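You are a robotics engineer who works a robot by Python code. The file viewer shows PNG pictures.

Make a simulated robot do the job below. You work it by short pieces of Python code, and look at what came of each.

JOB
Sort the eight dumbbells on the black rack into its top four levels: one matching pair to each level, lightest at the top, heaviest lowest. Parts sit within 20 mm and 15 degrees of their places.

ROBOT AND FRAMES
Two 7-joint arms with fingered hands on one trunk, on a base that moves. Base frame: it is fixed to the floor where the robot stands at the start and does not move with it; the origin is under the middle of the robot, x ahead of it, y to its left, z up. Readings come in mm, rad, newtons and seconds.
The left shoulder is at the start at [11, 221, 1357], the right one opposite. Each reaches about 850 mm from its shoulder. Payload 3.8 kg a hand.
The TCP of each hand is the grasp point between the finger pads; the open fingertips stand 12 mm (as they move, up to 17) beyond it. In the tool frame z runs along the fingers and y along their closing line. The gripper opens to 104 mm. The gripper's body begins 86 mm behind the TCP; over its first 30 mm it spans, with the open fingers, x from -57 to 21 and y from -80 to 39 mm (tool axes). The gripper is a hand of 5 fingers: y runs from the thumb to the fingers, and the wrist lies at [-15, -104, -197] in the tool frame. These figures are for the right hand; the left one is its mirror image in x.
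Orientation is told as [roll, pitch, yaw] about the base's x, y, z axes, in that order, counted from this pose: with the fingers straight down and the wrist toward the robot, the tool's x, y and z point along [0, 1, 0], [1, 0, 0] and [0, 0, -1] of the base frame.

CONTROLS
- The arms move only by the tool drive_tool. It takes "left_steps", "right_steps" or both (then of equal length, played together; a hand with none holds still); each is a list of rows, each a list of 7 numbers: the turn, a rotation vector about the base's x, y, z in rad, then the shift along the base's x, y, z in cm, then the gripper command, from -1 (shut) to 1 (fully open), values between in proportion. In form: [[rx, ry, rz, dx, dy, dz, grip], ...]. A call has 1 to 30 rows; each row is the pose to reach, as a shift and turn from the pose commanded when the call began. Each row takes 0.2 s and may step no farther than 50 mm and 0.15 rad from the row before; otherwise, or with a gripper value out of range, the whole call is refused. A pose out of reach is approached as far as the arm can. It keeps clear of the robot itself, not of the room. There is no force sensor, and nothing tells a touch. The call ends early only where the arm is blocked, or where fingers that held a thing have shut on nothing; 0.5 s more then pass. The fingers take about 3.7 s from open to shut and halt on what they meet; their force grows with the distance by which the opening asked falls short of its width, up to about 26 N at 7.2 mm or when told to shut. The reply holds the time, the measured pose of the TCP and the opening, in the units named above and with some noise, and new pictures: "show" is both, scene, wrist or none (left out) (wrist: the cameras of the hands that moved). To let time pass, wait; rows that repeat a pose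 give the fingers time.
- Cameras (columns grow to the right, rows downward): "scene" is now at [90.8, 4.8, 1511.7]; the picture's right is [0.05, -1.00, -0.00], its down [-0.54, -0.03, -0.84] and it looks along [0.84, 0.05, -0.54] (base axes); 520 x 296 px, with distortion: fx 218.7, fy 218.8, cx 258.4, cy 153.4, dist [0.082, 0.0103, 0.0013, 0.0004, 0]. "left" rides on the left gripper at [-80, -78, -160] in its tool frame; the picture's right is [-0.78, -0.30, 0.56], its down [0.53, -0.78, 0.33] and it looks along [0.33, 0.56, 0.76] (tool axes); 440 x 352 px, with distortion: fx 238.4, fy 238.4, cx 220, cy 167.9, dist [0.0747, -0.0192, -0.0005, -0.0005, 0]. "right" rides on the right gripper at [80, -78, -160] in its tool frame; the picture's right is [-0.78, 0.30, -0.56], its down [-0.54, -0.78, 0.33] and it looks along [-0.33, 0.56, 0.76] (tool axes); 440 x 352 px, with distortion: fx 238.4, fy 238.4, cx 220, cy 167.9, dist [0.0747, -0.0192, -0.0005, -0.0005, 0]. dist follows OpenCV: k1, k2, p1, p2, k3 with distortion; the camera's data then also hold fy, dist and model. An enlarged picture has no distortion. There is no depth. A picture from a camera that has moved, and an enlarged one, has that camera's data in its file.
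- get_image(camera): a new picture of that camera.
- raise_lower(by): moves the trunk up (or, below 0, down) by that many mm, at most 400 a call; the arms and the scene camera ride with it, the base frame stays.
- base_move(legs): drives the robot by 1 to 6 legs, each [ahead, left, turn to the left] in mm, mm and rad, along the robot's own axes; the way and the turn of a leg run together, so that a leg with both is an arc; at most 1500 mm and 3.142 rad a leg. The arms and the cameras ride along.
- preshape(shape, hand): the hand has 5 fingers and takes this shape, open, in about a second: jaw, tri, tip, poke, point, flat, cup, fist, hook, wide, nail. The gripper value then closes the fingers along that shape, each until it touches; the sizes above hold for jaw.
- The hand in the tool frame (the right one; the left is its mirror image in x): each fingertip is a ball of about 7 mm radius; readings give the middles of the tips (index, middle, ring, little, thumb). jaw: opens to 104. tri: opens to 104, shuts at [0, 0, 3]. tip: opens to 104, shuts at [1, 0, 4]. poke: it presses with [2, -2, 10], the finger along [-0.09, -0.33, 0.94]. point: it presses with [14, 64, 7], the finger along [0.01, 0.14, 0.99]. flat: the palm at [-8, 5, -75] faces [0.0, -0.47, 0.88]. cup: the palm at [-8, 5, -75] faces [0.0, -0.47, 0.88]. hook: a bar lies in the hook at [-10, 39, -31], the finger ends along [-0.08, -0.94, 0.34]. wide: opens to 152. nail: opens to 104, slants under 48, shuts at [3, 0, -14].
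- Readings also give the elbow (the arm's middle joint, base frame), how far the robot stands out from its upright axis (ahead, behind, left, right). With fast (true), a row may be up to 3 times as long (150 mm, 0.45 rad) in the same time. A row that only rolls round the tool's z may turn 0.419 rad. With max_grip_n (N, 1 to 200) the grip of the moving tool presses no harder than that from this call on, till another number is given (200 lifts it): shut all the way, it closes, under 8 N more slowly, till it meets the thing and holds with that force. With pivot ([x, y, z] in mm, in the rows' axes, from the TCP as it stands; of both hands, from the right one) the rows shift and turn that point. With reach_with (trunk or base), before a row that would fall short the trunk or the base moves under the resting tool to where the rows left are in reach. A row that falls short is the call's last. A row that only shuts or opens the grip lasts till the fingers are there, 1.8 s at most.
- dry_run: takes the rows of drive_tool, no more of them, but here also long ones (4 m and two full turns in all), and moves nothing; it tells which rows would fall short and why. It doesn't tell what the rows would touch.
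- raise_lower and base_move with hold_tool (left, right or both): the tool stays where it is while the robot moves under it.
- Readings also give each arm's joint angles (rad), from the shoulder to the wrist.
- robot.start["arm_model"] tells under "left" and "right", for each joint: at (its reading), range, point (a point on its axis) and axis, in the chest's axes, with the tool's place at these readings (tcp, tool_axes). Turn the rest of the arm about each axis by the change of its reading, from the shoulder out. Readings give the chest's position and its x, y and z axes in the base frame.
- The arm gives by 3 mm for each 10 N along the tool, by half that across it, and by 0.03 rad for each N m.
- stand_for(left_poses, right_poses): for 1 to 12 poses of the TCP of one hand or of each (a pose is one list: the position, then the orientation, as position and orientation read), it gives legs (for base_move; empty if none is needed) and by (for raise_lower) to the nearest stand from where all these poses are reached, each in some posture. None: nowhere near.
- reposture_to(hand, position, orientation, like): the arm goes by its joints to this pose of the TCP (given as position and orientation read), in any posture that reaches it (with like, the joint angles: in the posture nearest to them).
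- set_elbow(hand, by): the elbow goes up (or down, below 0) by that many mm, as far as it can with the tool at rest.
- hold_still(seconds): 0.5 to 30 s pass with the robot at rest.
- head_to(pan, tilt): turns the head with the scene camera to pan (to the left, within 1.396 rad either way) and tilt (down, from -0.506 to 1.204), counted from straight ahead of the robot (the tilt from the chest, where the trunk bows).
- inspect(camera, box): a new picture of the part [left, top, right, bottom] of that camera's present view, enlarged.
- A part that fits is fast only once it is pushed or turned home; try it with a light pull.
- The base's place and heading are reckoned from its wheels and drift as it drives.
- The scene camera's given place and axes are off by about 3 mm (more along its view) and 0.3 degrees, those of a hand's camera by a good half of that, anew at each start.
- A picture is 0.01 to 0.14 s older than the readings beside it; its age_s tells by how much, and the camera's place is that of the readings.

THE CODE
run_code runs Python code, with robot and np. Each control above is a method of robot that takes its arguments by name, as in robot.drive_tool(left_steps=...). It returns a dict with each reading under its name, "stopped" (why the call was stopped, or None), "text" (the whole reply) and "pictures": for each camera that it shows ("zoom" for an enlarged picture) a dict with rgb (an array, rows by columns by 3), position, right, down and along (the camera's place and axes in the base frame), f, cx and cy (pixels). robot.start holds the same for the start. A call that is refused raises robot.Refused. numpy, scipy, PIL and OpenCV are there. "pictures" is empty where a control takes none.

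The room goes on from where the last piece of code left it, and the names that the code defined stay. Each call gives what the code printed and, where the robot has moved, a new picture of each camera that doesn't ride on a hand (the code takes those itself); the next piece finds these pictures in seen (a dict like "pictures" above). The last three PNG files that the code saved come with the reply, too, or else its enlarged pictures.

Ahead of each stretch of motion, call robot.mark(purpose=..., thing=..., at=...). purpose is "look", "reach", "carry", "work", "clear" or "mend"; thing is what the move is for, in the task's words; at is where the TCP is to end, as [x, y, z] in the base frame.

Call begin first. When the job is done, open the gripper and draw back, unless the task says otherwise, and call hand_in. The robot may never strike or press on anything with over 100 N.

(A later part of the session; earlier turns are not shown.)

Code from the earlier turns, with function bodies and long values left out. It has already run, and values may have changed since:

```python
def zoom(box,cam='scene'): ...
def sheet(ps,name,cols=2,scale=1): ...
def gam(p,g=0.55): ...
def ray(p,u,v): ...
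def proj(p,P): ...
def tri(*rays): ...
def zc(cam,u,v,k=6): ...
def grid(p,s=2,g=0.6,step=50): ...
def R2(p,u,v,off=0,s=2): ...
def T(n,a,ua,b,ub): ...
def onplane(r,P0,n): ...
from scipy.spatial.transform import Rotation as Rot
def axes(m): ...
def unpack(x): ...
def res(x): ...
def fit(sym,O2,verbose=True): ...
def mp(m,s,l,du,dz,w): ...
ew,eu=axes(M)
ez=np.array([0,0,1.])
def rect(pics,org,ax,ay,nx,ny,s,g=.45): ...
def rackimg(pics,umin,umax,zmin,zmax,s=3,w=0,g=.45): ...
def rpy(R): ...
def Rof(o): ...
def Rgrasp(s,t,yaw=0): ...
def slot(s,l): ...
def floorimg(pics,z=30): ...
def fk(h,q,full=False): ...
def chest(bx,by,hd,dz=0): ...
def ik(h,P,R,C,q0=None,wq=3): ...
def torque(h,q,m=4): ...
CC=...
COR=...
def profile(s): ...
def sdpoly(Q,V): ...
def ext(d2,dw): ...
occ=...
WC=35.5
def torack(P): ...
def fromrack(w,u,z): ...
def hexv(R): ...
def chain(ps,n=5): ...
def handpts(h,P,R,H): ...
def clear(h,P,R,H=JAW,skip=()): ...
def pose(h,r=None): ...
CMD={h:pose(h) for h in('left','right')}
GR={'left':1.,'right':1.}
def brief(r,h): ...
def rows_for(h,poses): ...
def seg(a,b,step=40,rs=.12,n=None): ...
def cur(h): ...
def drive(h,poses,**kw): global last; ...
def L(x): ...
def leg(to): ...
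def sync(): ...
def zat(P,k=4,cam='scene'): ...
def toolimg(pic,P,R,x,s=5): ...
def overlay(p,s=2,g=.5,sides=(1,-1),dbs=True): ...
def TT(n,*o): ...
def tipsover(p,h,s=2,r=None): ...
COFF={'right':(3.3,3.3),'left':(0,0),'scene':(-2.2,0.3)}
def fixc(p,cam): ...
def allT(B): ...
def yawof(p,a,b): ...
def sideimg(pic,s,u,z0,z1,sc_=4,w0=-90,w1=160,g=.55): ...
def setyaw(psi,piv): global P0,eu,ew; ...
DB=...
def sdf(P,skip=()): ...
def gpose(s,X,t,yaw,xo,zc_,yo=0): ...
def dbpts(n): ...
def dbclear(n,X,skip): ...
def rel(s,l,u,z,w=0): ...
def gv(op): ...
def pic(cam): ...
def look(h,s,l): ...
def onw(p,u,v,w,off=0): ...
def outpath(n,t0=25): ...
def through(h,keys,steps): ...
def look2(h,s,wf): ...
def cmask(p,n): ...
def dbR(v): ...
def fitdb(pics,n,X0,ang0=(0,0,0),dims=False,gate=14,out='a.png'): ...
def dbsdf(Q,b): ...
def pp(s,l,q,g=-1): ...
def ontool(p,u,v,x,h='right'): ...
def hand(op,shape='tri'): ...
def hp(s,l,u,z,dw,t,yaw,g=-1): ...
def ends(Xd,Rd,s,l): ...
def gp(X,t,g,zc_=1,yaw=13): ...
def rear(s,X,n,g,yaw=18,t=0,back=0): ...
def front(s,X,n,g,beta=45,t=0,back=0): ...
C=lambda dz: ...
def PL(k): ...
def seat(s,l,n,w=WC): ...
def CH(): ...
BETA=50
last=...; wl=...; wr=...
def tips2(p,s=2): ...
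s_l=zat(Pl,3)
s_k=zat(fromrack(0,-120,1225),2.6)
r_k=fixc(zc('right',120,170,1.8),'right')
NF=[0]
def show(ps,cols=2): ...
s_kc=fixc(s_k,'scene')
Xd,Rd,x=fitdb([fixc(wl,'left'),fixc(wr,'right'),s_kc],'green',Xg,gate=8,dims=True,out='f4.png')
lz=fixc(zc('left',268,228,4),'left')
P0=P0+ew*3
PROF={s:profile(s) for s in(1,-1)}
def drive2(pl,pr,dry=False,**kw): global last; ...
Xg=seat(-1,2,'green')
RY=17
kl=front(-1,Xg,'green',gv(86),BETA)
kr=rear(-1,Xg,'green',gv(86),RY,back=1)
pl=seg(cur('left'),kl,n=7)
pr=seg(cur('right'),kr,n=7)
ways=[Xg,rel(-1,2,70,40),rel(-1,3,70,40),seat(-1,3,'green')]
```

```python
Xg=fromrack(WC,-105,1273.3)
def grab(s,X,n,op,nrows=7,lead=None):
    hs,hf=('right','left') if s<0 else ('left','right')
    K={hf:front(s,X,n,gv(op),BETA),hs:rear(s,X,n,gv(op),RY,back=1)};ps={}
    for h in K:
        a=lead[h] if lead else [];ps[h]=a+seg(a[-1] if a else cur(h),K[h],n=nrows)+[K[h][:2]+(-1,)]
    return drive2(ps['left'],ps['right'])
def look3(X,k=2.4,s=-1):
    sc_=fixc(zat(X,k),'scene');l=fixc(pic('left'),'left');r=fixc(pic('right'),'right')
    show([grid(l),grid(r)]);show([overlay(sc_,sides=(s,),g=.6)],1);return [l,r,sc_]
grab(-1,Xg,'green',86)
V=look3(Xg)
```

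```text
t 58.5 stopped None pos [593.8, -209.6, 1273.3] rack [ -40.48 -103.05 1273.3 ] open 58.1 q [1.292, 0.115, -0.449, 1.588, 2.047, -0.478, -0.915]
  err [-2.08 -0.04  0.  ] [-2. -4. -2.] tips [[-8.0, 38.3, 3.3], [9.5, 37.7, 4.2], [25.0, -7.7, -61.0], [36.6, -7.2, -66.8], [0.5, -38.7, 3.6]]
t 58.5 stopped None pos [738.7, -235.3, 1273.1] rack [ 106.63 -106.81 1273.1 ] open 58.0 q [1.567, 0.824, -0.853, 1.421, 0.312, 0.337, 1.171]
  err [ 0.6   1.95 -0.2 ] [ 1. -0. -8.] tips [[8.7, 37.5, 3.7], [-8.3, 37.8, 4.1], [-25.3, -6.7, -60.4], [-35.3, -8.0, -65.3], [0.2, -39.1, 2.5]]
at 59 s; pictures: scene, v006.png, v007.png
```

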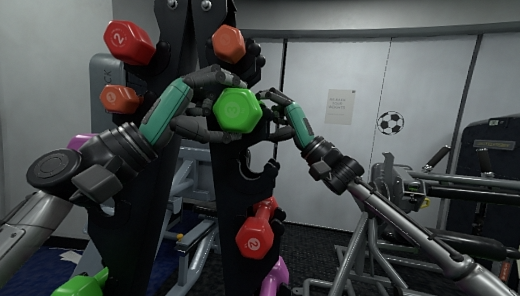

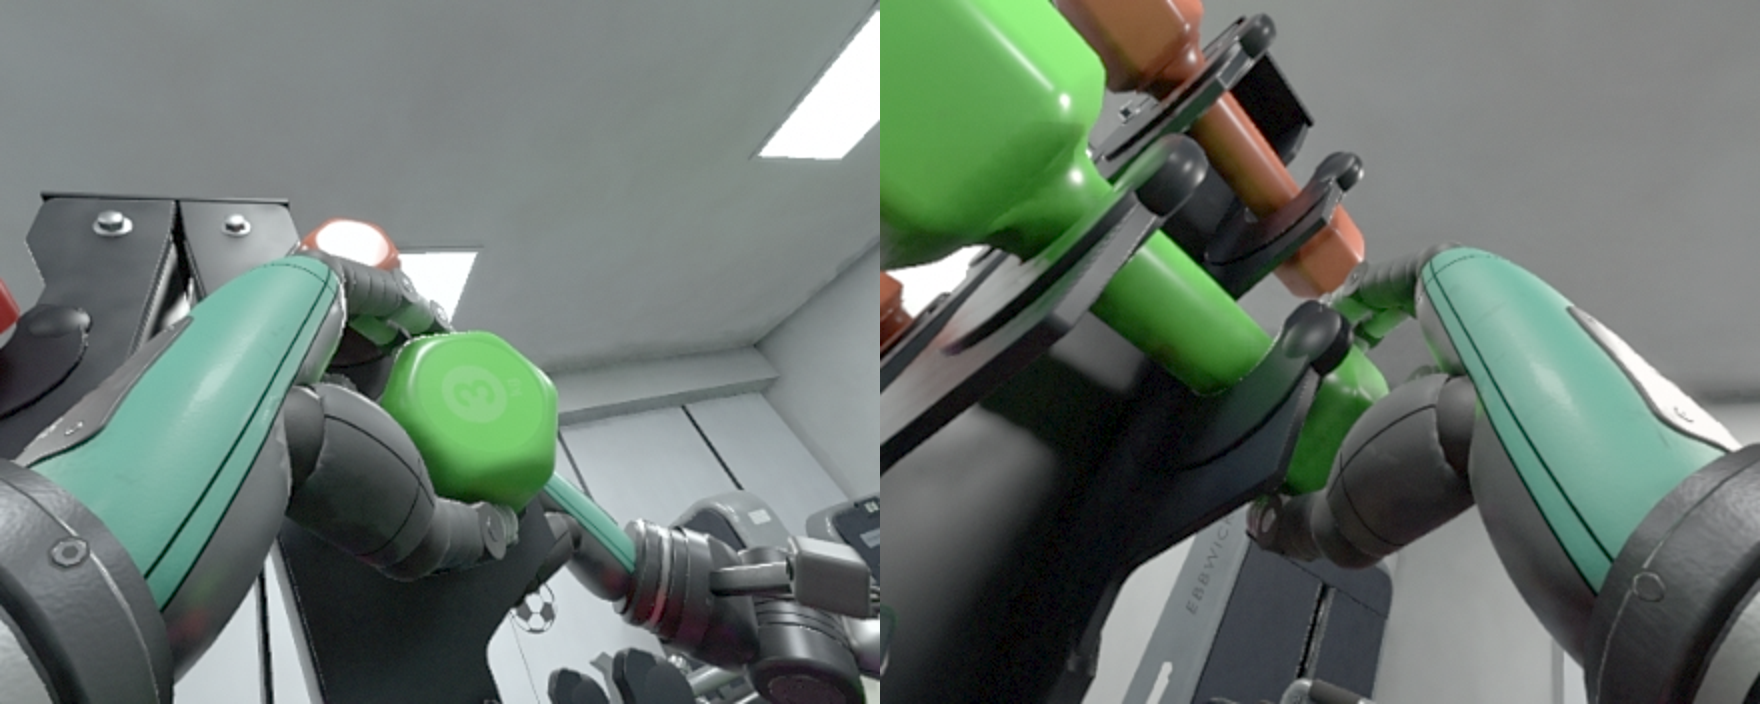

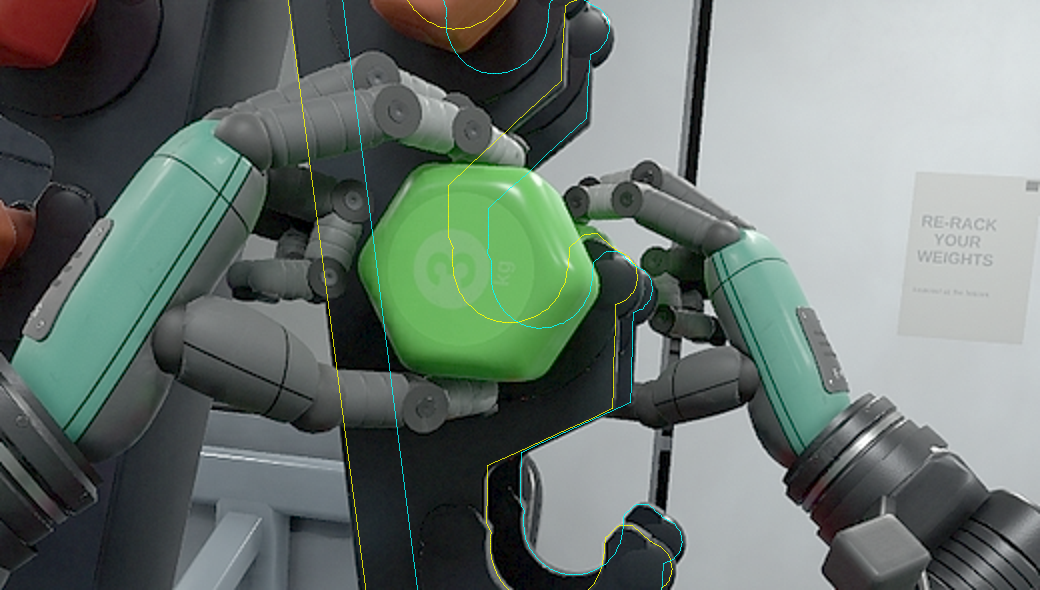

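```python
def sdf(P,skip=()):
    Q=torack(P);d=np.full(len(Q),1e9)
    for s in(1,-1):
        q2=Q[:,1:]*[s,1];near=np.min([np.linalg.norm(q2-CC[s,l],axis=1)+100*(q2[:,1]>CC[s,l][1]+24) for l in range(1,7)],0)<60
        dw=np.abs(np.abs(Q[:,0]-WC)-30.7)-np.where(near,4.6,2.3)
        d=np.minimum(d,ext(sdpoly(q2,PROF[s]),dw))
    for (s,l),n in occ.items():
        if (s,l) not in skip: d=np.minimum(d,dbsdf(Q-torack(seat(s,l,n))[0],DB[n]))
    return d
def both(s,X,n,g=-1,roll=0):
    hs,hf=('right','left') if s<0 else ('left','right')
    K={hf:front(s,X,n,g,BETA),hs:rear(s,X,n,g,RY,back=1)};Rr=Rot.from_rotvec(-s*ew*np.radians(roll)).as_matrix()
    return {h:(X+Rr@(k[0]-X),Rr@k[1],g) for h,k in K.items()}
def cl2(s,l,n,X,roll=0,op=None,skip=None):
    K=both(s,X,n,roll=roll);H=hand(op or 2*DB[n]['a']-3);sk=skip or [(s,l)]
    return dbclear(n,X,sk)+tuple(clear(h,*K[h][:2],H,sk)[0] for h in('left','right'))
def bestpath(s,l,n,skip=None):
    out=[]
    for ang in(185,165,145,125,105,85):
        c=[]
        for rad in np.arange(20,36,1.):
            u,z=29+rad*np.cos(np.radians(ang)),5.5+rad*np.sin(np.radians(ang));v=cl2(s,l,n,rel(s,l,u,z),skip=skip);c.append((min(v),round(u,1),round(z,1),v))
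        m=max(c,key=lambda a:min(a[0],7));out.append(m[1:3]);print('  ',L(m[1:3]),m[3])
    return out
PATH={}
PATH['g2']=bestpath(-1,2,'green');print();PATH['g3']=bestpath(-1,3,'green',[(-1,2)])
```

```text
[0.1, 3.0] (6.6, 14.7, 10.6, 10.2)
   [4.9, 12.0] (2.6, 14.7, 2.6, 11.7)
   [11.8, 17.5] (-0.6, 14.7, -0.2, 14.7)
   [16.4, 23.5] (0.4, 14.7, -0.4, 15.8)
   [22.8, 28.7] (1.9, 14.7, 1.5, 17.2)
   [31.4, 32.4] (4.6, 14.7, 4.8, 20.3)

   [0.1, 3.0] (6.6, 14.7, 25.4, 10.3)
   [0.0, 13.3] (7.6, 14.7, 23.1, 9.9)
   [6.1, 21.6] (6.3, 14.7, 23.1, 12.3)
   [13.5, 27.6] (5.3, 14.7, 23.1, 13.9)
   [21.8, 32.5] (5.1, 14.7, 23.1, 16.5)
   [31.6, 35.4] (7.4, 14.7, 23.7, 20.2)
at 59 s; pictures: none, as the robot has not moved
```

```python
for roll in(-25,-15,0,15,25,35):
    o=[]
    for u,z in((1,13),(7,21),(14,27),(22,31)):
        X=rel(-1,2,u,z,-2);K=both(-1,X,'green',roll=roll);c=clear('left',*K['left'][:2],hand(60),[(-1,2)]);o.append((c[0],c[1].astype(int).tolist(),clear('right',*K['right'][:2],hand(60),[(-1,2)])[0]))
    print(roll,o)
print(torack(both(-1,Xg,'green',roll=20)['left'][0]+both(-1,Xg,'green',roll=20)['left'][1]@[0,40,0]))
so=fixc(zat(fromrack(-40,-90,1345),3.5),'scene')
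show([rackimg([so],-160,-20,1280,1420,s=6,w=-42,g=.6)],1)
```

```text
-25 [(16.2, [-8, 48, -11], 4.9), (8.2, [-8, 48, -11], 6.5), (2.2, [-8, 48, -11], 9.8), (-0.3, [-8, 50, -16], 13.2)]
-15 [(10.5, [-8, 50, -16], 10.2), (2.8, [-8, 48, -11], 10.3), (-2.4, [-8, 50, -16], 13.3), (-1.9, [-8, 51, -21], 16.7)]
0 [(3.7, [-8, 51, -21], 8.5), (-1.8, [-8, 51, -21], 10.8), (-0.7, [-8, 51, -21], 12.1), (2.2, [-8, 53, -27], 14.7)]
15 [(2.9, [-8, 53, -27], 2.9), (3.5, [-8, 53, -27], 5.3), (5.3, [-8, 55, -32], 9.0), (-0.0, [-44, 18, -57], 12.2)]
25 [(7.8, [-8, 55, -32], -2.3), (2.9, [-43, 17, -49], 0.6), (-5.1, [-43, 17, -49], 4.0), (-9.1, [-43, 17, -49], 8.4)]
35 [(0.6, [-44, 18, -57], -19.6), (-7.8, [-43, 17, -49], -10.4), (-12.5, [-43, 17, -49], -3.5), (-12.5, [-43, 17, -49], 2.1)]
[[ -38.43 -116.52 1311.67]]
at 59 s; pictures: v008.png
```

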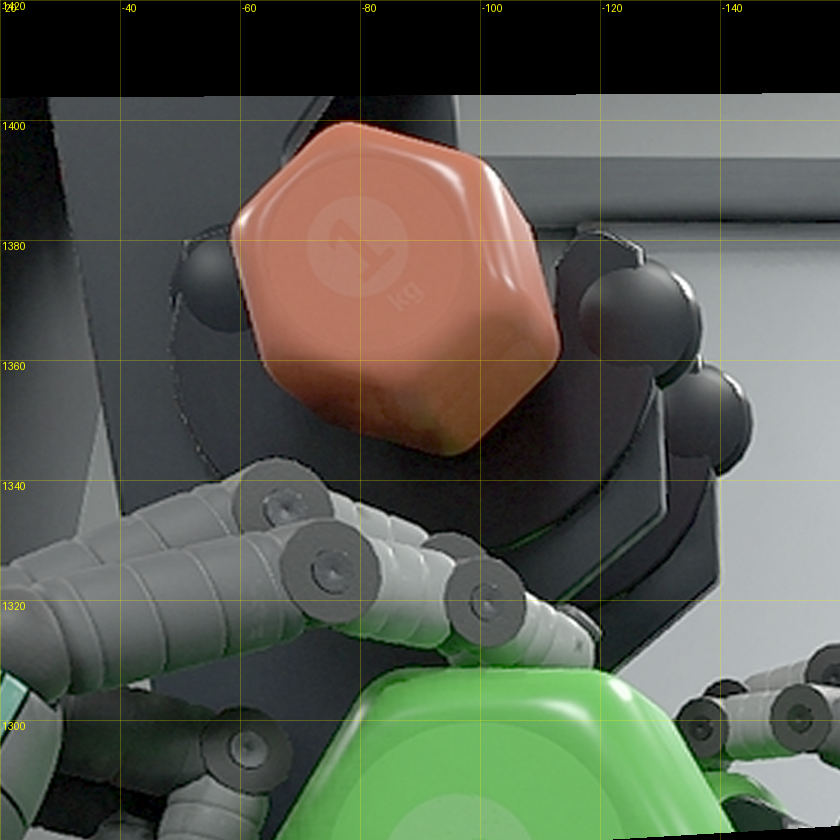

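```python
robot.mark(purpose='carry',thing='green 3 kg dumbbell to level 3, right side',at=L(rear(-1,seat(-1,3,'green'),'green',0)[0]))
ST8=dict(X=Xg,roll=0)
def carry(s,n,keys,dry=False):
    # keys: (X, roll, step)
    pl=[];pr=[];X0,r0=ST8['X'],ST8['roll']
    for X,r_,st in keys:
        m=int(max(1,np.ceil(np.linalg.norm(X-X0)/st),np.ceil(abs(r_-r0)/4)))
        for k in range(1,m+1):
            K=both(s,X0+(X-X0)*k/m,n,roll=r0+(r_-r0)*k/m);pl.append(K['left']);pr.append(K['right'])
        X0,r0=X,r_
    print(len(pl),'rows')
    if dry: return drive2(pl,pr,True)
    ST8.update(X=X0,roll=r0);return drive2(pl,pr)
carry(-1,'green',[(rel(-1,2,-1,9,-1),2,4)])
V=look3(ST8['X'])
Xd,Rd,x=fitdb(V,'green',ST8['X']-ez*4,gate=8,out=None);ends(Xd,Rd,-1,2)
```

```text
5 rows
t 61.0 stopped None pos [593.3, -210.1, 1290.3] rack [ -40.9  -103.62 1290.3 ] open 55.7 q [1.363, 0.148, -0.473, 1.581, 2.018, -0.475, -0.84]
  err [-1.52 -0.19  0.22] [ 1.  1. -2.] tips [[-9.3, 32.7, 3.7], [9.8, 34.1, 3.9], [25.0, -4.4, -65.5], [36.6, -5.2, -70.0], [0.2, -44.1, 4.0]]
t 61.0 stopped None pos [737.1, -237.0, 1289.5] rack [ 105.31 -108.73 1289.5 ] open 55.4 q [1.58, 0.812, -0.831, 1.428, 0.323, 0.319, 1.171]
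  err [ 0.07  0.59 -0.37] [-2.  2. -4.] tips [[7.4, 34.4, 4.0], [-8.6, 33.7, 3.6], [-24.9, -3.8, -65.9], [-37.6, -5.4, -70.7], [0.0, -43.2, 2.2]]
green centre [  33.97 -105.6  1286.94] yaw,pitch,roll [ 0.72 -0.29  5.71] [] inl 0.36
ends rel [[-0.5, 5.8], [-1.3, 6.1]]
at 61 s; pictures: scene, v009.png, v010.png
```

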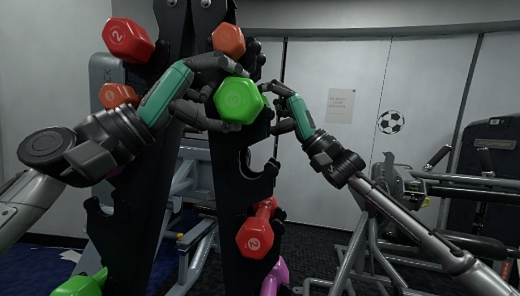

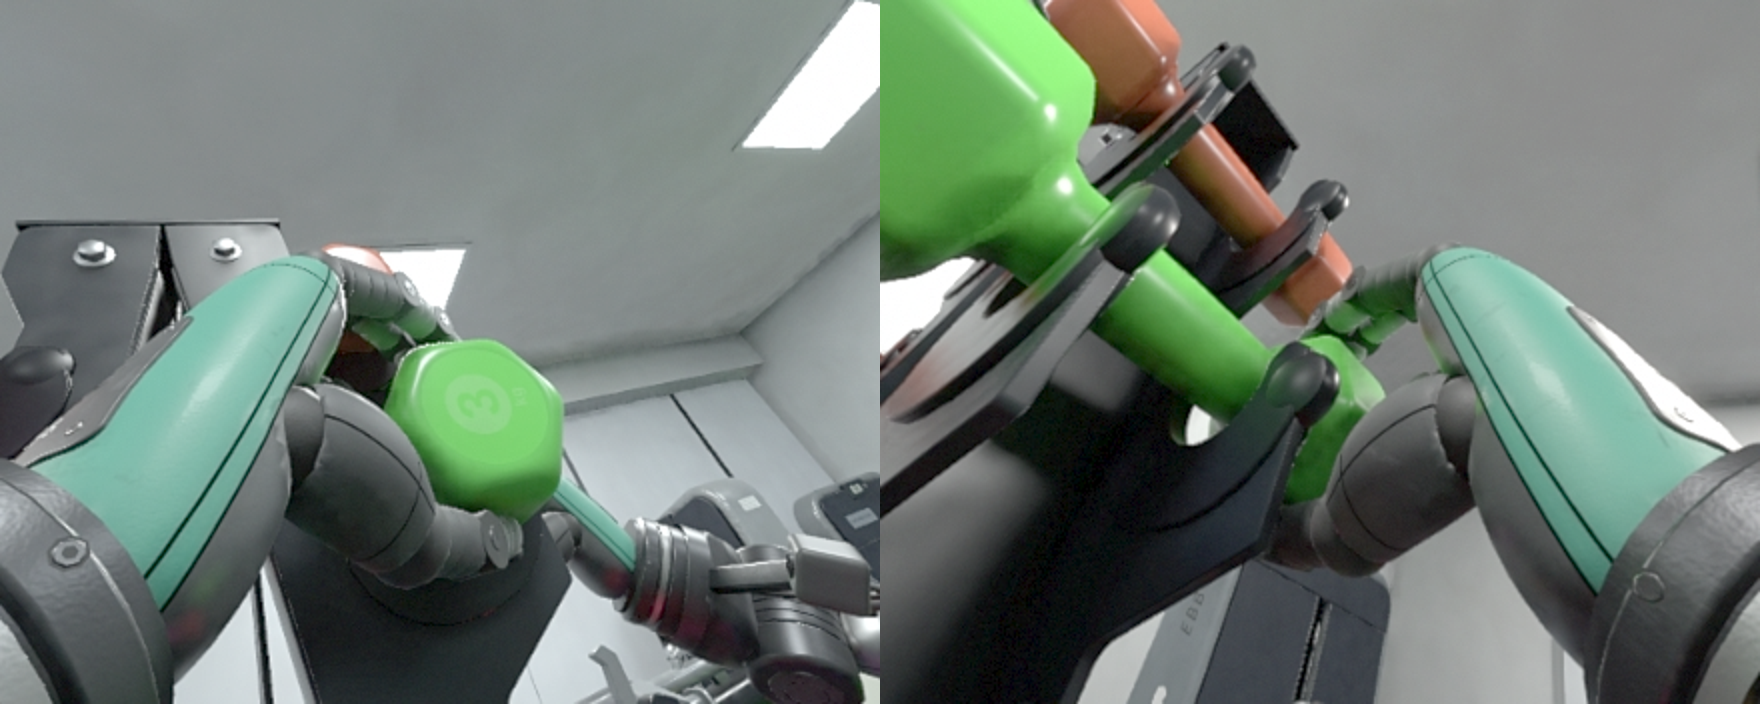

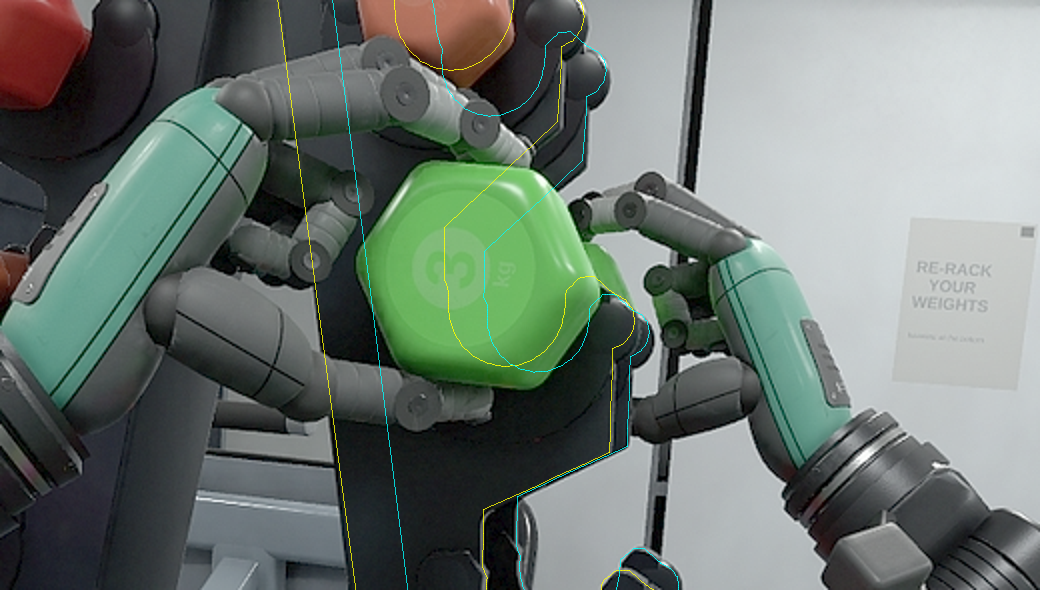

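```python
S_=3.5
keys=[(rel(-1,2,1,13+S_,-3),7,5),(rel(-1,2,7,21+S_,-3),12,5),(rel(-1,2,14,26.5+S_,-3),11,5),(rel(-1,2,23,31+S_,-3),5,6),(rel(-1,2,34,33+S_,-2),2,8),(rel(-1,2,52,31+S_,-1),0,11),(rel(-1,2,72,18+S_),0,13),(rel(-1,2,82,-5+S_),0,14),(rel(-1,2,80,-35+S_),0,15),(rel(-1,3,52,44+S_),0,14),(rel(-1,3,42,37+S_),0,8)]
print([cl2(-1,2,'green',X-ez*S_,r_) for X,r_,_ in keys])
d=carry(-1,'green',keys,True);print(d[:200])
if d.startswith('every'):
    carry(-1,'green',keys);del occ[-1,2]
    V=look3(ST8['X'])
    Xd,Rd,x=fitdb(V,'green',ST8['X']-ez*4,gate=8,out=None);ends(Xd,Rd,-1,3)
```

```text
[(6.5, 11.7, 1.8, 5.2), (5.2, 11.7, 2.8, 6.0), (4.2, 11.7, 4.2, 9.5), (4.1, 11.7, 5.1, 13.3), (5.3, 12.7, 8.5, 19.5), (11.5, 13.7, 15.5, 27.9), (14.7, 14.7, 25.4, 41.5), (18.8, 14.7, 31.3, 49.2), (22.9, 15.2, 30.2, 37.6), (17.8, 15.0, 30.2, 29.1), (11.2, 14.7, 28.9, 24.4)]
23 rows
every row is in reach
left fingertips at the last pose, as now bent (base frame): [[580.0, -282.0, 1249.0], [595.0, -273.0, 1250.0], [572.0, -205.0, 1212.0], [580.0, -195.0, 1210.0], [587.0, -277.0, 1
23 rows
t 66.7 stopped None pos [585.8, -273.6, 1213.9] rack [ -38.82 -167.53 1213.9 ] open 57.8 q [1.129, 0.023, -0.532, 1.696, 1.932, -0.398, -0.969]
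  err [-0.37  0.23 -1.6 ] [-1.  5.  3.] tips [[-7.8, 32.2, 3.9], [8.7, 31.4, 3.4], [25.0, -4.4, -65.5], [36.6, -5.2, -70.0], [0.3, -44.1, 3.4]]
t 66.7 stopped None pos [728.1, -301.1, 1214.6] rack [ 105.99 -173.45 1214.6 ] open 57.5 q [1.347, 1.023, -0.756, 1.557, 0.424, 0.461, 1.098]
  err [-0.28  0.42 -0.9 ] [-4.  3. -3.] tips [[8.2, 33.1, 3.9], [-8.6, 32.8, 4.1], [-24.9, -3.8, -65.9], [-37.6, -5.4, -70.7], [-0.5, -43.4, 3.0]]
green centre [  35.86 -170.03 1211.12] yaw,pitch,roll [-0.11 -1.04  0.33] [] inl 0.55
ends rel [[42.0, 35.6], [42.1, 36.7]]
at 67 s; pictures: scene, v011.png, v012.png
```

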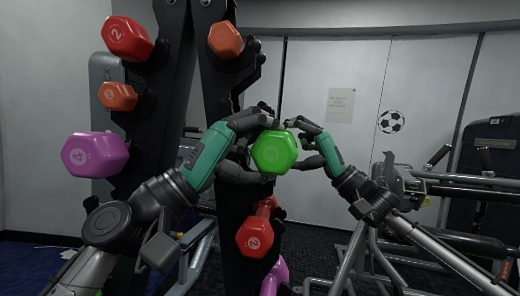

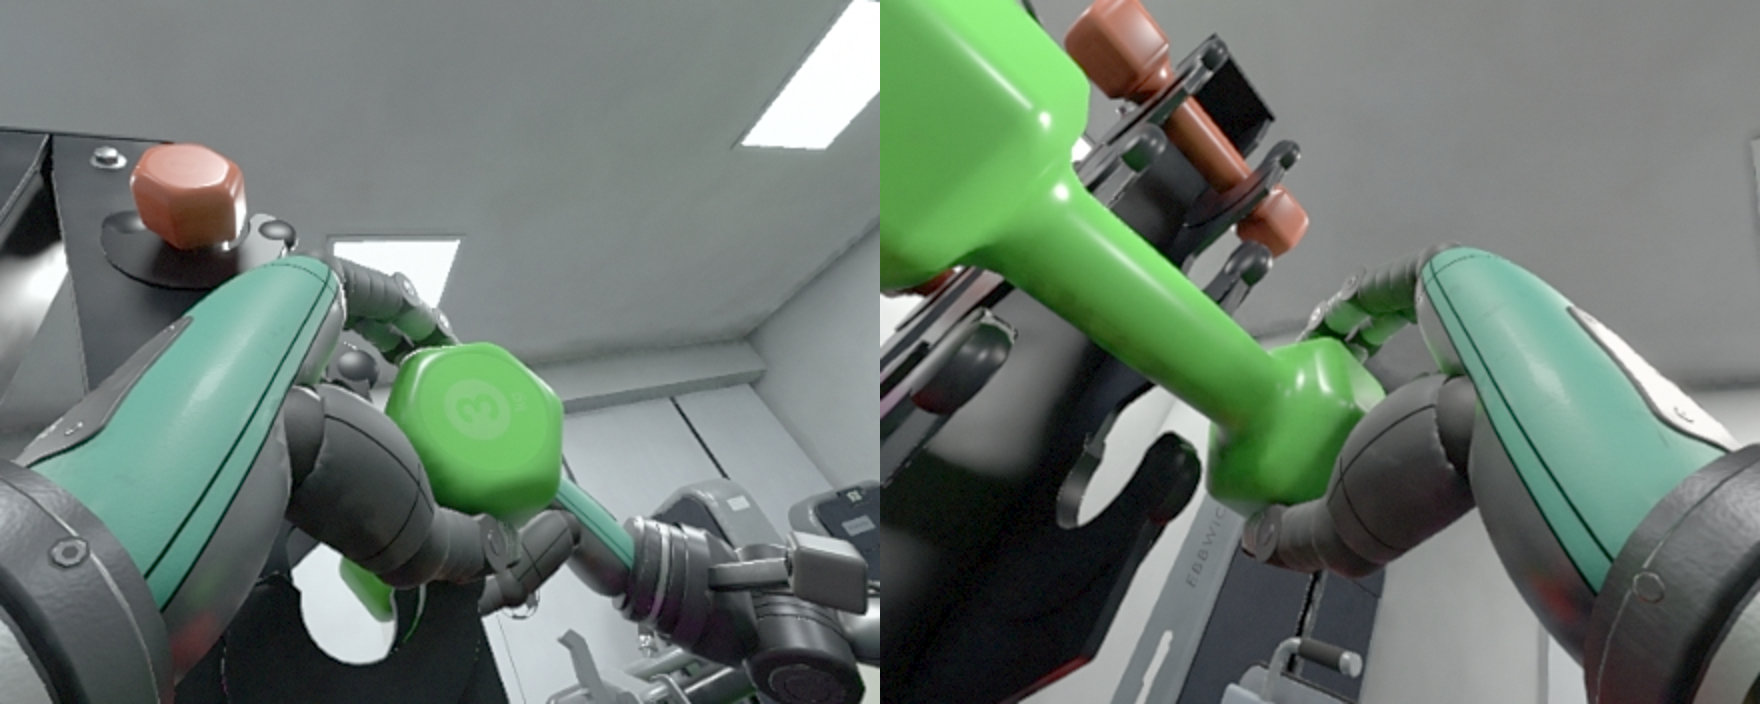

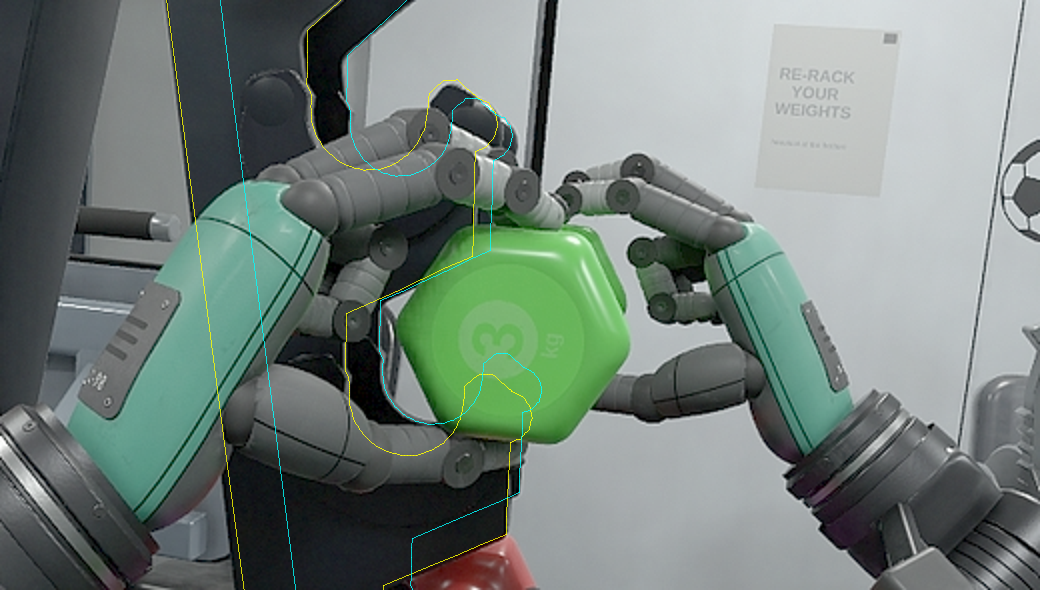

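```python
INP=[(31.6,35),(22,32),(13.5,27.5),(6,21.5),(0.5,13),(-1.5,3)]
def putin(s,l,n,S_,rolls=(0,)*6,dw=0,uu=-2):
    keys=[(rel(s,l,u,z+S_,dw),r_,6) for (u,z),r_ in zip(INP,rolls)]+[(rel(s,l,uu,DB[n]['r']-22.7),0,4)]
    return keys
carry(-1,'green',putin(-1,3,'green',4.5))
V=look3(ST8['X'])
Xd,Rd,x=fitdb(V,'green',ST8['X'],gate=8,out=None);ends(Xd,Rd,-1,3)
```

```text
16 rows
t 70.4 stopped None pos [591.0, -229.7, 1171.4] rack [ -40.24 -123.34 1171.4 ] open 56.1 q [1.014, 0.073, -0.452, 1.688, 2.114, -0.522, -1.171]
  err [-1.74  0.63  3.8 ] [-4.  2.  1.] tips [[-7.9, 35.0, 4.5], [9.1, 34.8, 4.0], [25.0, -4.4, -65.5], [36.6, -5.2, -70.0], [0.0, -42.1, 3.2]]
t 70.4 stopped None pos [732.9, -256.5, 1171.6] rack [ 104.07 -128.64 1171.6 ] open 54.6 q [1.251, 0.888, -0.724, 1.531, 0.412, 0.459, 0.963]
  err [-2.06  1.51  4.  ] [-0.  1. -7.] tips [[7.8, 34.8, 4.7], [-8.8, 34.9, 4.7], [-24.9, -3.8, -65.9], [-37.6, -5.4, -70.7], [-0.7, -42.2, 2.8]]
green centre [  36.23 -127.35 1167.95] yaw,pitch,roll [-1.87  0.44  0.25] [] inl 0.41
ends rel [[-1.7, -6.8], [0.3, -7.3]]
at 70 s; pictures: scene, v013.png, v014.png
```

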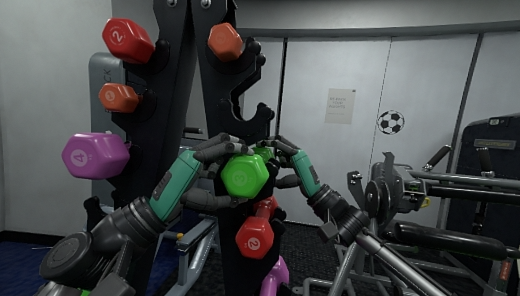

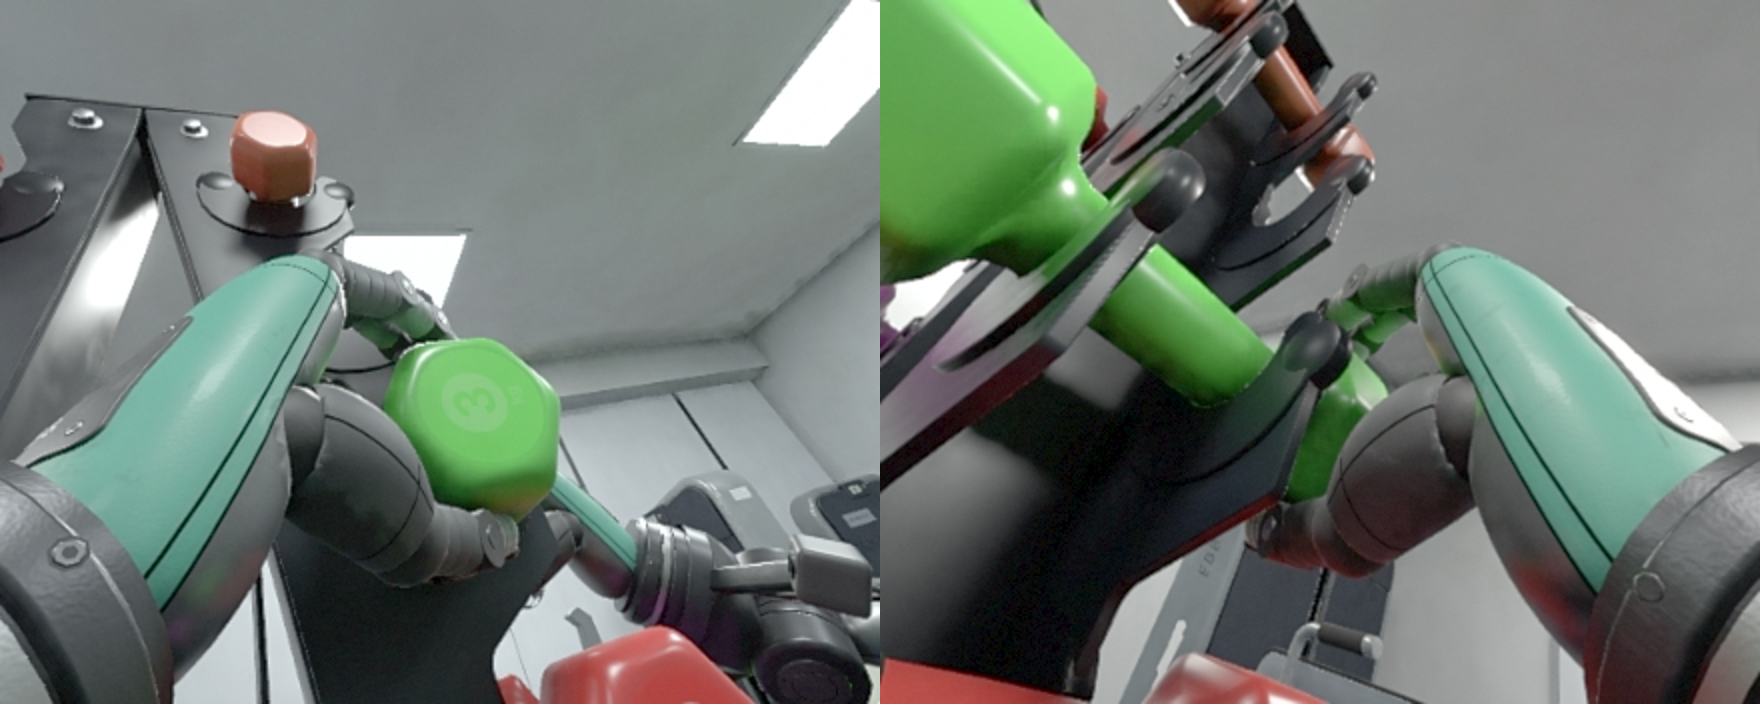

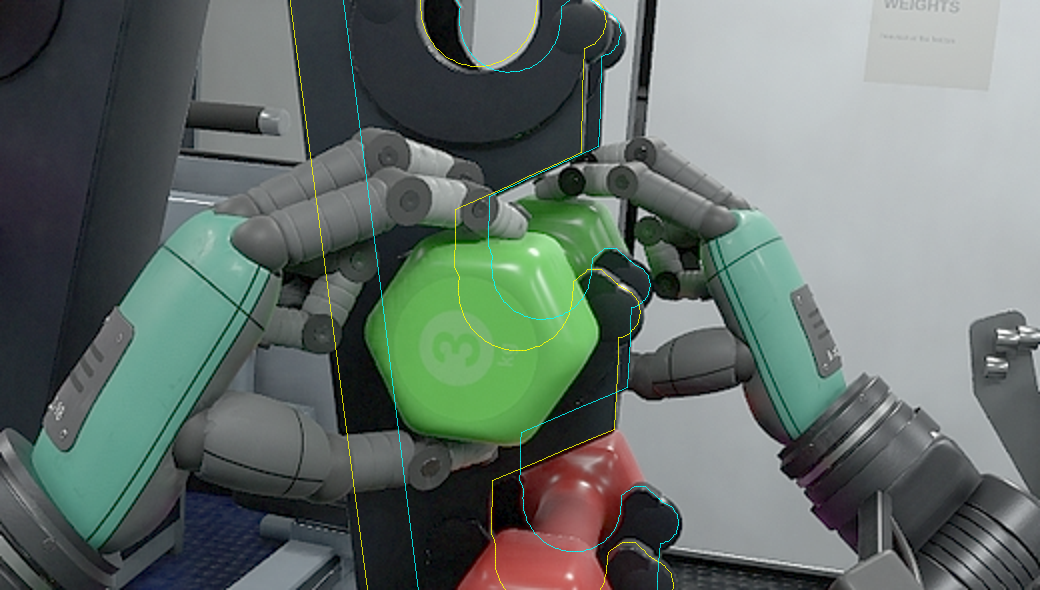

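```python
occ[-1,3]='green';PHI=0
def front(s,X,n,g,beta=45,phi=None,back=0):
    b=DB[n];be=np.radians(beta);ph=np.radians(PHI if phi is None else phi);o=s*eu
    y=np.cos(ph)*ez+np.sin(ph)*o;d=np.cos(ph)*o-np.sin(ph)*ez;z=ew*np.cos(be)+d*np.sin(be);R=np.stack([np.cross(y,z),y,z],1);C=X-ew*(b['L']/2-b['hl']/2)
    return (C-R@[0,0,3+back],R,g)
def track(h,poses,q=None,C=None):
    q=np.array(last[h+'_joint angles'] if q is None else q);out=[]
    for p in poses: q,e=ik(h,p[0],p[1],C or CH(),q);out.append((q,e))
    return out
PHI=60
for be in(-10,0,15):
    BETA=be;print(be)
    for n,l,sk in(('red',4,[(-1,4)]),('red',2,[(-1,4)]),('purple',4,[(-1,4),(-1,5)])):
        print('  ',n,l,[cl2(-1,l,n,rel(-1,l,u,z),0,skip=sk) for u,z in INP+[(-2,-7)]])
    ps=seg(cur('left'),front(-1,seat(-1,4,'red'),'red',0,be),n=5)+[front(-1,X,'red',0,be) for X in(rel(-1,4,60,40),rel(-1,3,80,40),rel(-1,2,60,40),seat(-1,2,'red'),seat(-1,3,'red'),seat(-1,4,'red'),seat(-1,5,'red'))]
    for q,e in track('left',ps)[4:]: print('    ',q,round(e,1))
sr_=fixc(zat(seat(-1,4,'red')-ew*30,4),'scene');show([rackimg([sr_],-200,-100,1020,1120,s=7,w=-54.5,g=.6)],1)
```

```text
-10
   red 4 [(7.8, 13.7, 30.3, 15.4), (5.9, 11.6, 26.4, 11.7), (5.9, 10.0, 24.5, 8.7), (6.9, 13.7, 24.0, 6.8), (7.6, 13.7, 25.0, 5.5), (5.8, 13.7, 23.2, 5.0), (-0.1, 13.7, 23.2, 6.3)]
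   red 2 [(7.8, 13.7, 32.1, 15.4), (5.9, 13.7, 29.2, 11.7), (5.9, 13.7, 26.0, 8.7), (6.9, 13.7, 25.0, 7.2), (7.6, 13.7, 25.0, 5.4), (5.8, 13.7, 23.2, 5.0), (-0.1, 13.7, 23.2, 5.8)]
   purple 4 [(6.2, 8.6, 36.2, 16.9), (4.3, 3.4, 32.6, 10.1), (4.3, 1.0, 30.8, 5.0), (5.3, 5.9, 30.2, 1.5), (6.0, 12.1, 32.8, 4.1), (4.2, 16.7, 34.0, 12.7), (-1.7, 16.7, 33.2, 15.0)]
     [ 0.67  0.06 -0.65  2.01  0.77 -0.29 -1.54] 0.0
     [ 0.65 -0.25 -0.67  1.99  0.5  -0.46 -1.5 ] 0.1
     [ 0.94 -0.35 -0.59  1.95  0.35 -0.67 -1.25] 0.1
     [ 1.3  -0.35 -0.4   1.82  0.46 -0.84 -1.16] 0.0
     [ 1.16 -0.18 -0.35  1.92  0.67 -0.79 -1.28] 0.0
     [ 0.87 -0.09 -0.5   2.03  0.68 -0.58 -1.38] 0.0
     [ 0.69  0.08 -0.66  2.01  0.72 -0.28 -1.47] 0.0
     [ 0.65  0.26 -0.97  1.76  0.63  0.25 -1.38] 0.1
0
   red 4 [(7.8, 13.7, 21.9, 15.4), (5.9, 11.6, 17.9, 11.7), (5.9, 10.0, 16.0, 8.7), (6.9, 13.7, 15.3, 6.8), (7.6, 13.7, 16.7, 5.5), (5.8, 13.7, 21.9, 5.0), (-0.1, 13.7, 24.5, 6.3)]
   red 2 [(7.8, 13.7, 32.2, 15.4), (5.9, 13.7, 29.2, 11.7), (5.9, 13.7, 26.0, 8.7), (6.9, 13.7, 25.0, 7.2), (7.6, 13.7, 25.0, 5.4), (5.8, 13.7, 24.5, 5.0), (-0.1, 13.7, 24.5, 5.8)]
   purple 4 [(6.2, 8.6, 28.3, 16.9), (4.3, 3.4, 24.6, 10.1), (4.3, 1.0, 22.8, 5.0), (5.3, 5.9, 22.2, 1.5), (6.0, 12.1, 24.4, 4.1), (4.2, 16.7, 30.0, 12.7), (-1.7, 16.7, 34.5, 15.0)]
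     [ 0.79  0.14 -0.65  2.03  0.75 -0.45 -1.27] 0.1
     [ 0.82 -0.13 -0.68  2.    0.48 -0.61 -1.18] 0.1
     [ 1.09 -0.27 -0.56  1.93  0.46 -0.83 -1.08] 0.0
     [ 1.42 -0.28 -0.37  1.77  0.61 -0.97 -1.05] 0.0
     [ 1.27 -0.15 -0.31  1.87  0.78 -0.95 -1.19] 0.0
     [ 0.95 -0.09 -0.44  2.01  0.76 -0.78 -1.29] 0.0
     [ 0.72  0.03 -0.58  2.03  0.82 -0.53 -1.44] 0.0
     [ 0.35 -0.06 -0.56  1.84  1.48 -0.45 -2.46] 0.3
15
   red 4 [(7.8, 13.7, 6.1, 15.4), (5.9, 11.6, 2.9, 11.7), (5.9, 10.0, 0.8, 8.7), (6.9, 13.7, 0.2, 6.8), (7.6, 13.7, 0.6, 5.5), (5.8, 13.7, 5.2, 5.0), (-0.1, 13.7, 12.6, 6.3)]
   red 2 [(7.8, 13.7, 28.2, 15.4), (5.9, 13.7, 25.0, 11.7), (5.9, 13.7, 22.6, 8.7), (6.9, 13.7, 21.2, 7.2), (7.6, 13.7, 21.4, 5.4), (5.8, 13.7, 25.0, 5.0), (-0.1, 13.7, 23.4, 5.8)]
   purple 4 [(6.2, 8.6, 14.9, 16.9), (4.3, 3.4, 11.9, 10.1), (4.3, 1.0, 10.2, 5.0), (5.3, 5.9, 9.6, 1.5), (6.0, 12.1, 10.4, 4.1), (4.2, 16.7, 13.6, 12.7), (-1.7, 16.7, 19.3, 15.0)]
     [ 1.05  0.31 -0.73  1.99  0.95 -0.56 -1.  ] 0.1
     [ 1.13  0.08 -0.74  1.96  0.71 -0.72 -0.83] 0.1
     [ 1.4  -0.01 -0.64  1.84  0.79 -0.87 -0.76] 0.0
     [ 1.68 -0.03 -0.49  1.62  0.99 -0.98 -0.83] 0.0
     [ 1.51  0.1  -0.43  1.73  1.11 -0.97 -0.97] 0.0
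     [ 1.21  0.15 -0.52  1.92  1.02 -0.85 -1.01] 0.0
     [ 0.96  0.2  -0.63  1.99  0.96 -0.66 -1.12] 0.0
     [ 0.84  0.38 -0.95  1.88  1.09 -0.19 -1.36] 0.2
at 70 s; pictures: v015.png
```

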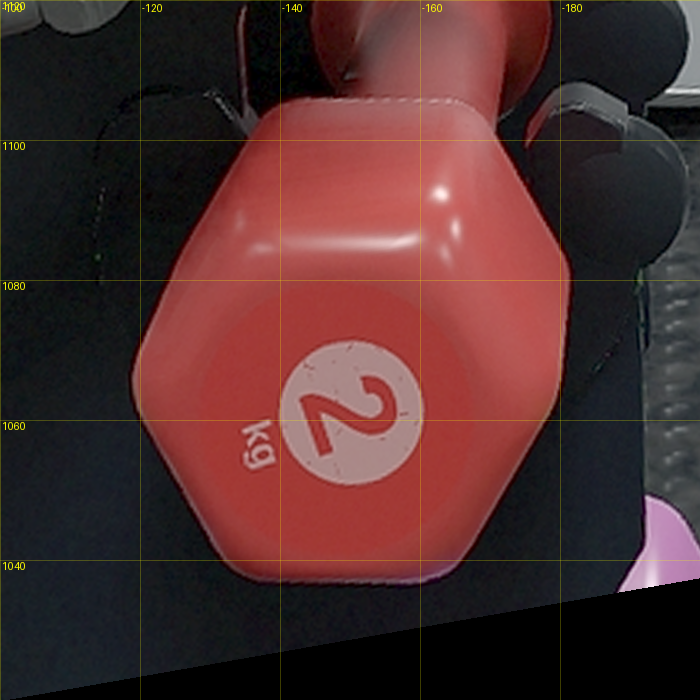

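```python
from scipy.interpolate import CubicSpline
def flow(h,vias,end,n,ra=(0.15,0.8),g_at=(0.3,0.7)):
    # smooth path (corner-cut polyline) through vias to end pose, turning between fractions ra
    p0,R0_,g0=h if isinstance(h,tuple) else cur(h);Pn=np.array([p0]+list(vias)+[end[0]])
    for _ in range(3): Pn=np.vstack([Pn[0]]+[w for a,b in zip(Pn[:-1],Pn[1:]) for w in(.8*a+.2*b,.2*a+.8*b)]+[Pn[-1]])
    sN=np.r_[0,np.cumsum(np.linalg.norm(np.diff(Pn,axis=0),axis=1))];sN/=sN[-1];rv=Rot.from_matrix(end[1]@R0_.T).as_rotvec();out=[]
    for k in range(1,n+1):
        t=k/n;a=t-.55*np.sin(2*np.pi*t)/(2*np.pi);b=np.clip((t-ra[0])/(ra[1]-ra[0]),0,1);c=np.clip((t-g_at[0])/(g_at[1]-g_at[0]),0,1)
        out.append((np.array([np.interp(a,sN,Pn[:,i]) for i in range(3)]),Rot.from_rotvec(rv*b).as_matrix()@R0_,g0+(end[2]-g0)*c))
    return out
def clist(h,ps): return [clear(h,p,r,hand((g+1)*52))[0] for p,r,g in ps]
def rk(P,w=None,du=0,dz=0,dw=0):
    q=torack(P)[0];return fromrack((q[0] if w is None else w)+dw,q[1]+du,q[2]+dz)
BETA=5;RY=13;Xr=fromrack(WC,-148,1061.5)
relL=(CMD['left'][0]-ez*2,CMD['left'][1],gv(86));relR=(CMD['right'][0]-ez*2,CMD['right'][1],gv(86))
K=both(-1,Xr,'red',gv(76))
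pl=flow(relL,[rk(relL[0],-95,25),rk(K['left'][0],-95)],K['left'],18,ra=(.2,.8))
pr=flow(relR,[rk(relR[0],du=-65),rk(K['right'][0],du=-55)],K['right'],18)
print(clist('left',pl));print(clist('right',pr))
ways=[rel(-1,4,70,40),rel(-1,3,85,20),rel(-1,2,70,40),seat(-1,2,'red')]
print(drive2(pl+[both(-1,X,'red')['left'] for X in ways],pr+[both(-1,X,'red')['right'] for X in ways],True))
```

```text
[6.2, 7.9, 8.0, 8.5, 12.8, 17.6, 19.9, 22.3, 23.1, 25.9, 29.4, 25.6, 18.0, 12.1, 9.2, 8.6, 8.5, 8.2]
[7.6, 7.9, 8.4, 11.4, 17.8, 21.0, 21.6, 19.1, 13.8, 15.3, 22.7, 27.1, 21.3, 13.3, 9.3, 8.3, 8.3, 8.3]
every row is in reach
left fingertips at the last pose, as now bent (base frame): [[597.0, -246.0, 1284.0], [600.0, -238.0, 1299.0], [539.0, -183.0, 1298.0], [537.0, -175.0, 1308.0], [607.0, -175.0, 1253.0]]
right fingertips at the last pose, as now bent (base frame): [[728.0, -227.0, 1307.0], [743.0, -234.0, 1307.0], [732.0, -305.0, 1268.0], [742.0, -314.0, 1267.0], [736.0, -232.0, 1230.0]]
at 70 s; pictures: scene
```

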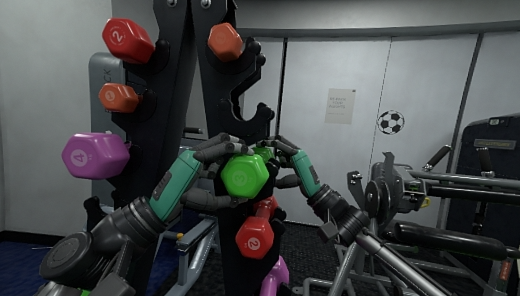

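```python
robot.mark(purpose='clear',thing='green 3 kg dumbbell, level 3 right',at=L(relR[0]))
drive2([relL],[relR])
if min(last['left_opening'],last['right_opening'])>78:
    robot.mark(purpose='reach',thing='red 2 kg dumbbell, right side level 4',at=L(K['right'][0]))
    drive2(pl+[K['left'][:2]+(-1,)],pr+[K['right'][:2]+(-1,)])
    V=look3(Xr);ST8.update(X=Xr,roll=0)
    Xd,Rd,x=fitdb(V,'red',Xr,gate=8,out=None);ends(Xd,Rd,-1,4)
```

```text
t 72.2 stopped None pos [591.0, -231.2, 1166.6] rack [ -40.02 -124.83 1166.6 ] open 84.6 q [1.007, 0.061, -0.449, 1.672, 2.114, -0.539, -1.19]
  err [-1.74 -0.87  1.  ] [ 0.  1. -1.] tips [[-8.0, 50.0, 4.3], [9.3, 50.1, 3.5], [25.4, -6.4, -55.3], [36.4, -8.0, -62.3], [-0.1, -51.5, 3.8]]
t 72.2 stopped None pos [735.3, -257.3, 1165.0] rack [ 106.56 -129.07 1165.  ] open 85.9 q [1.244, 0.881, -0.728, 1.513, 0.407, 0.478, 0.962]
  err [ 0.34  0.71 -0.6 ] [-2. -0. -4.] tips [[9.2, 49.2, 4.3], [-8.5, 51.7, 4.2], [-25.0, -7.2, -55.5], [-37.2, -7.7, -62.7], [0.2, -52.0, 2.8]]
t 78.7 stopped None pos [592.6, -254.3, 1062.8] rack [ -34.99 -147.43 1062.8 ] open 45.8 q [0.958, 0.288, -0.766, 2.021, 0.689, -0.408, -0.953]
  err [-0.42  0.51  1.07] [ 0. -2. -1.] tips [[-8.1, 32.8, 3.4], [8.6, 32.7, 3.4], [24.9, -6.2, -64.4], [37.5, -6.8, -70.4], [-0.3, -31.8, 2.9]]
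t 78.7 stopped None pos [726.7, -278.7, 1062.4] rack [ 101.26 -151.51 1062.4 ] open 45.2 q [1.044, 0.89, -0.726, 1.436, 0.403, 0.749, 0.913]
  err [-0.28  0.43  0.9 ] [ 2.  0. -4.] tips [[9.1, 31.8, 3.7], [-8.4, 33.6, 4.5], [-24.8, -6.0, -64.1], [-36.0, -6.4, -68.8], [-0.5, -32.5, 3.3]]
red centre [  35.12 -146.64 1064.95] yaw,pitch,roll [ 1.09 -2.03 38.13] [] inl 0.15
ends rel [[-2.3, -7.1], [-3.4, -5.0]]
at 79 s; pictures: scene, v016.png, v017.png
```

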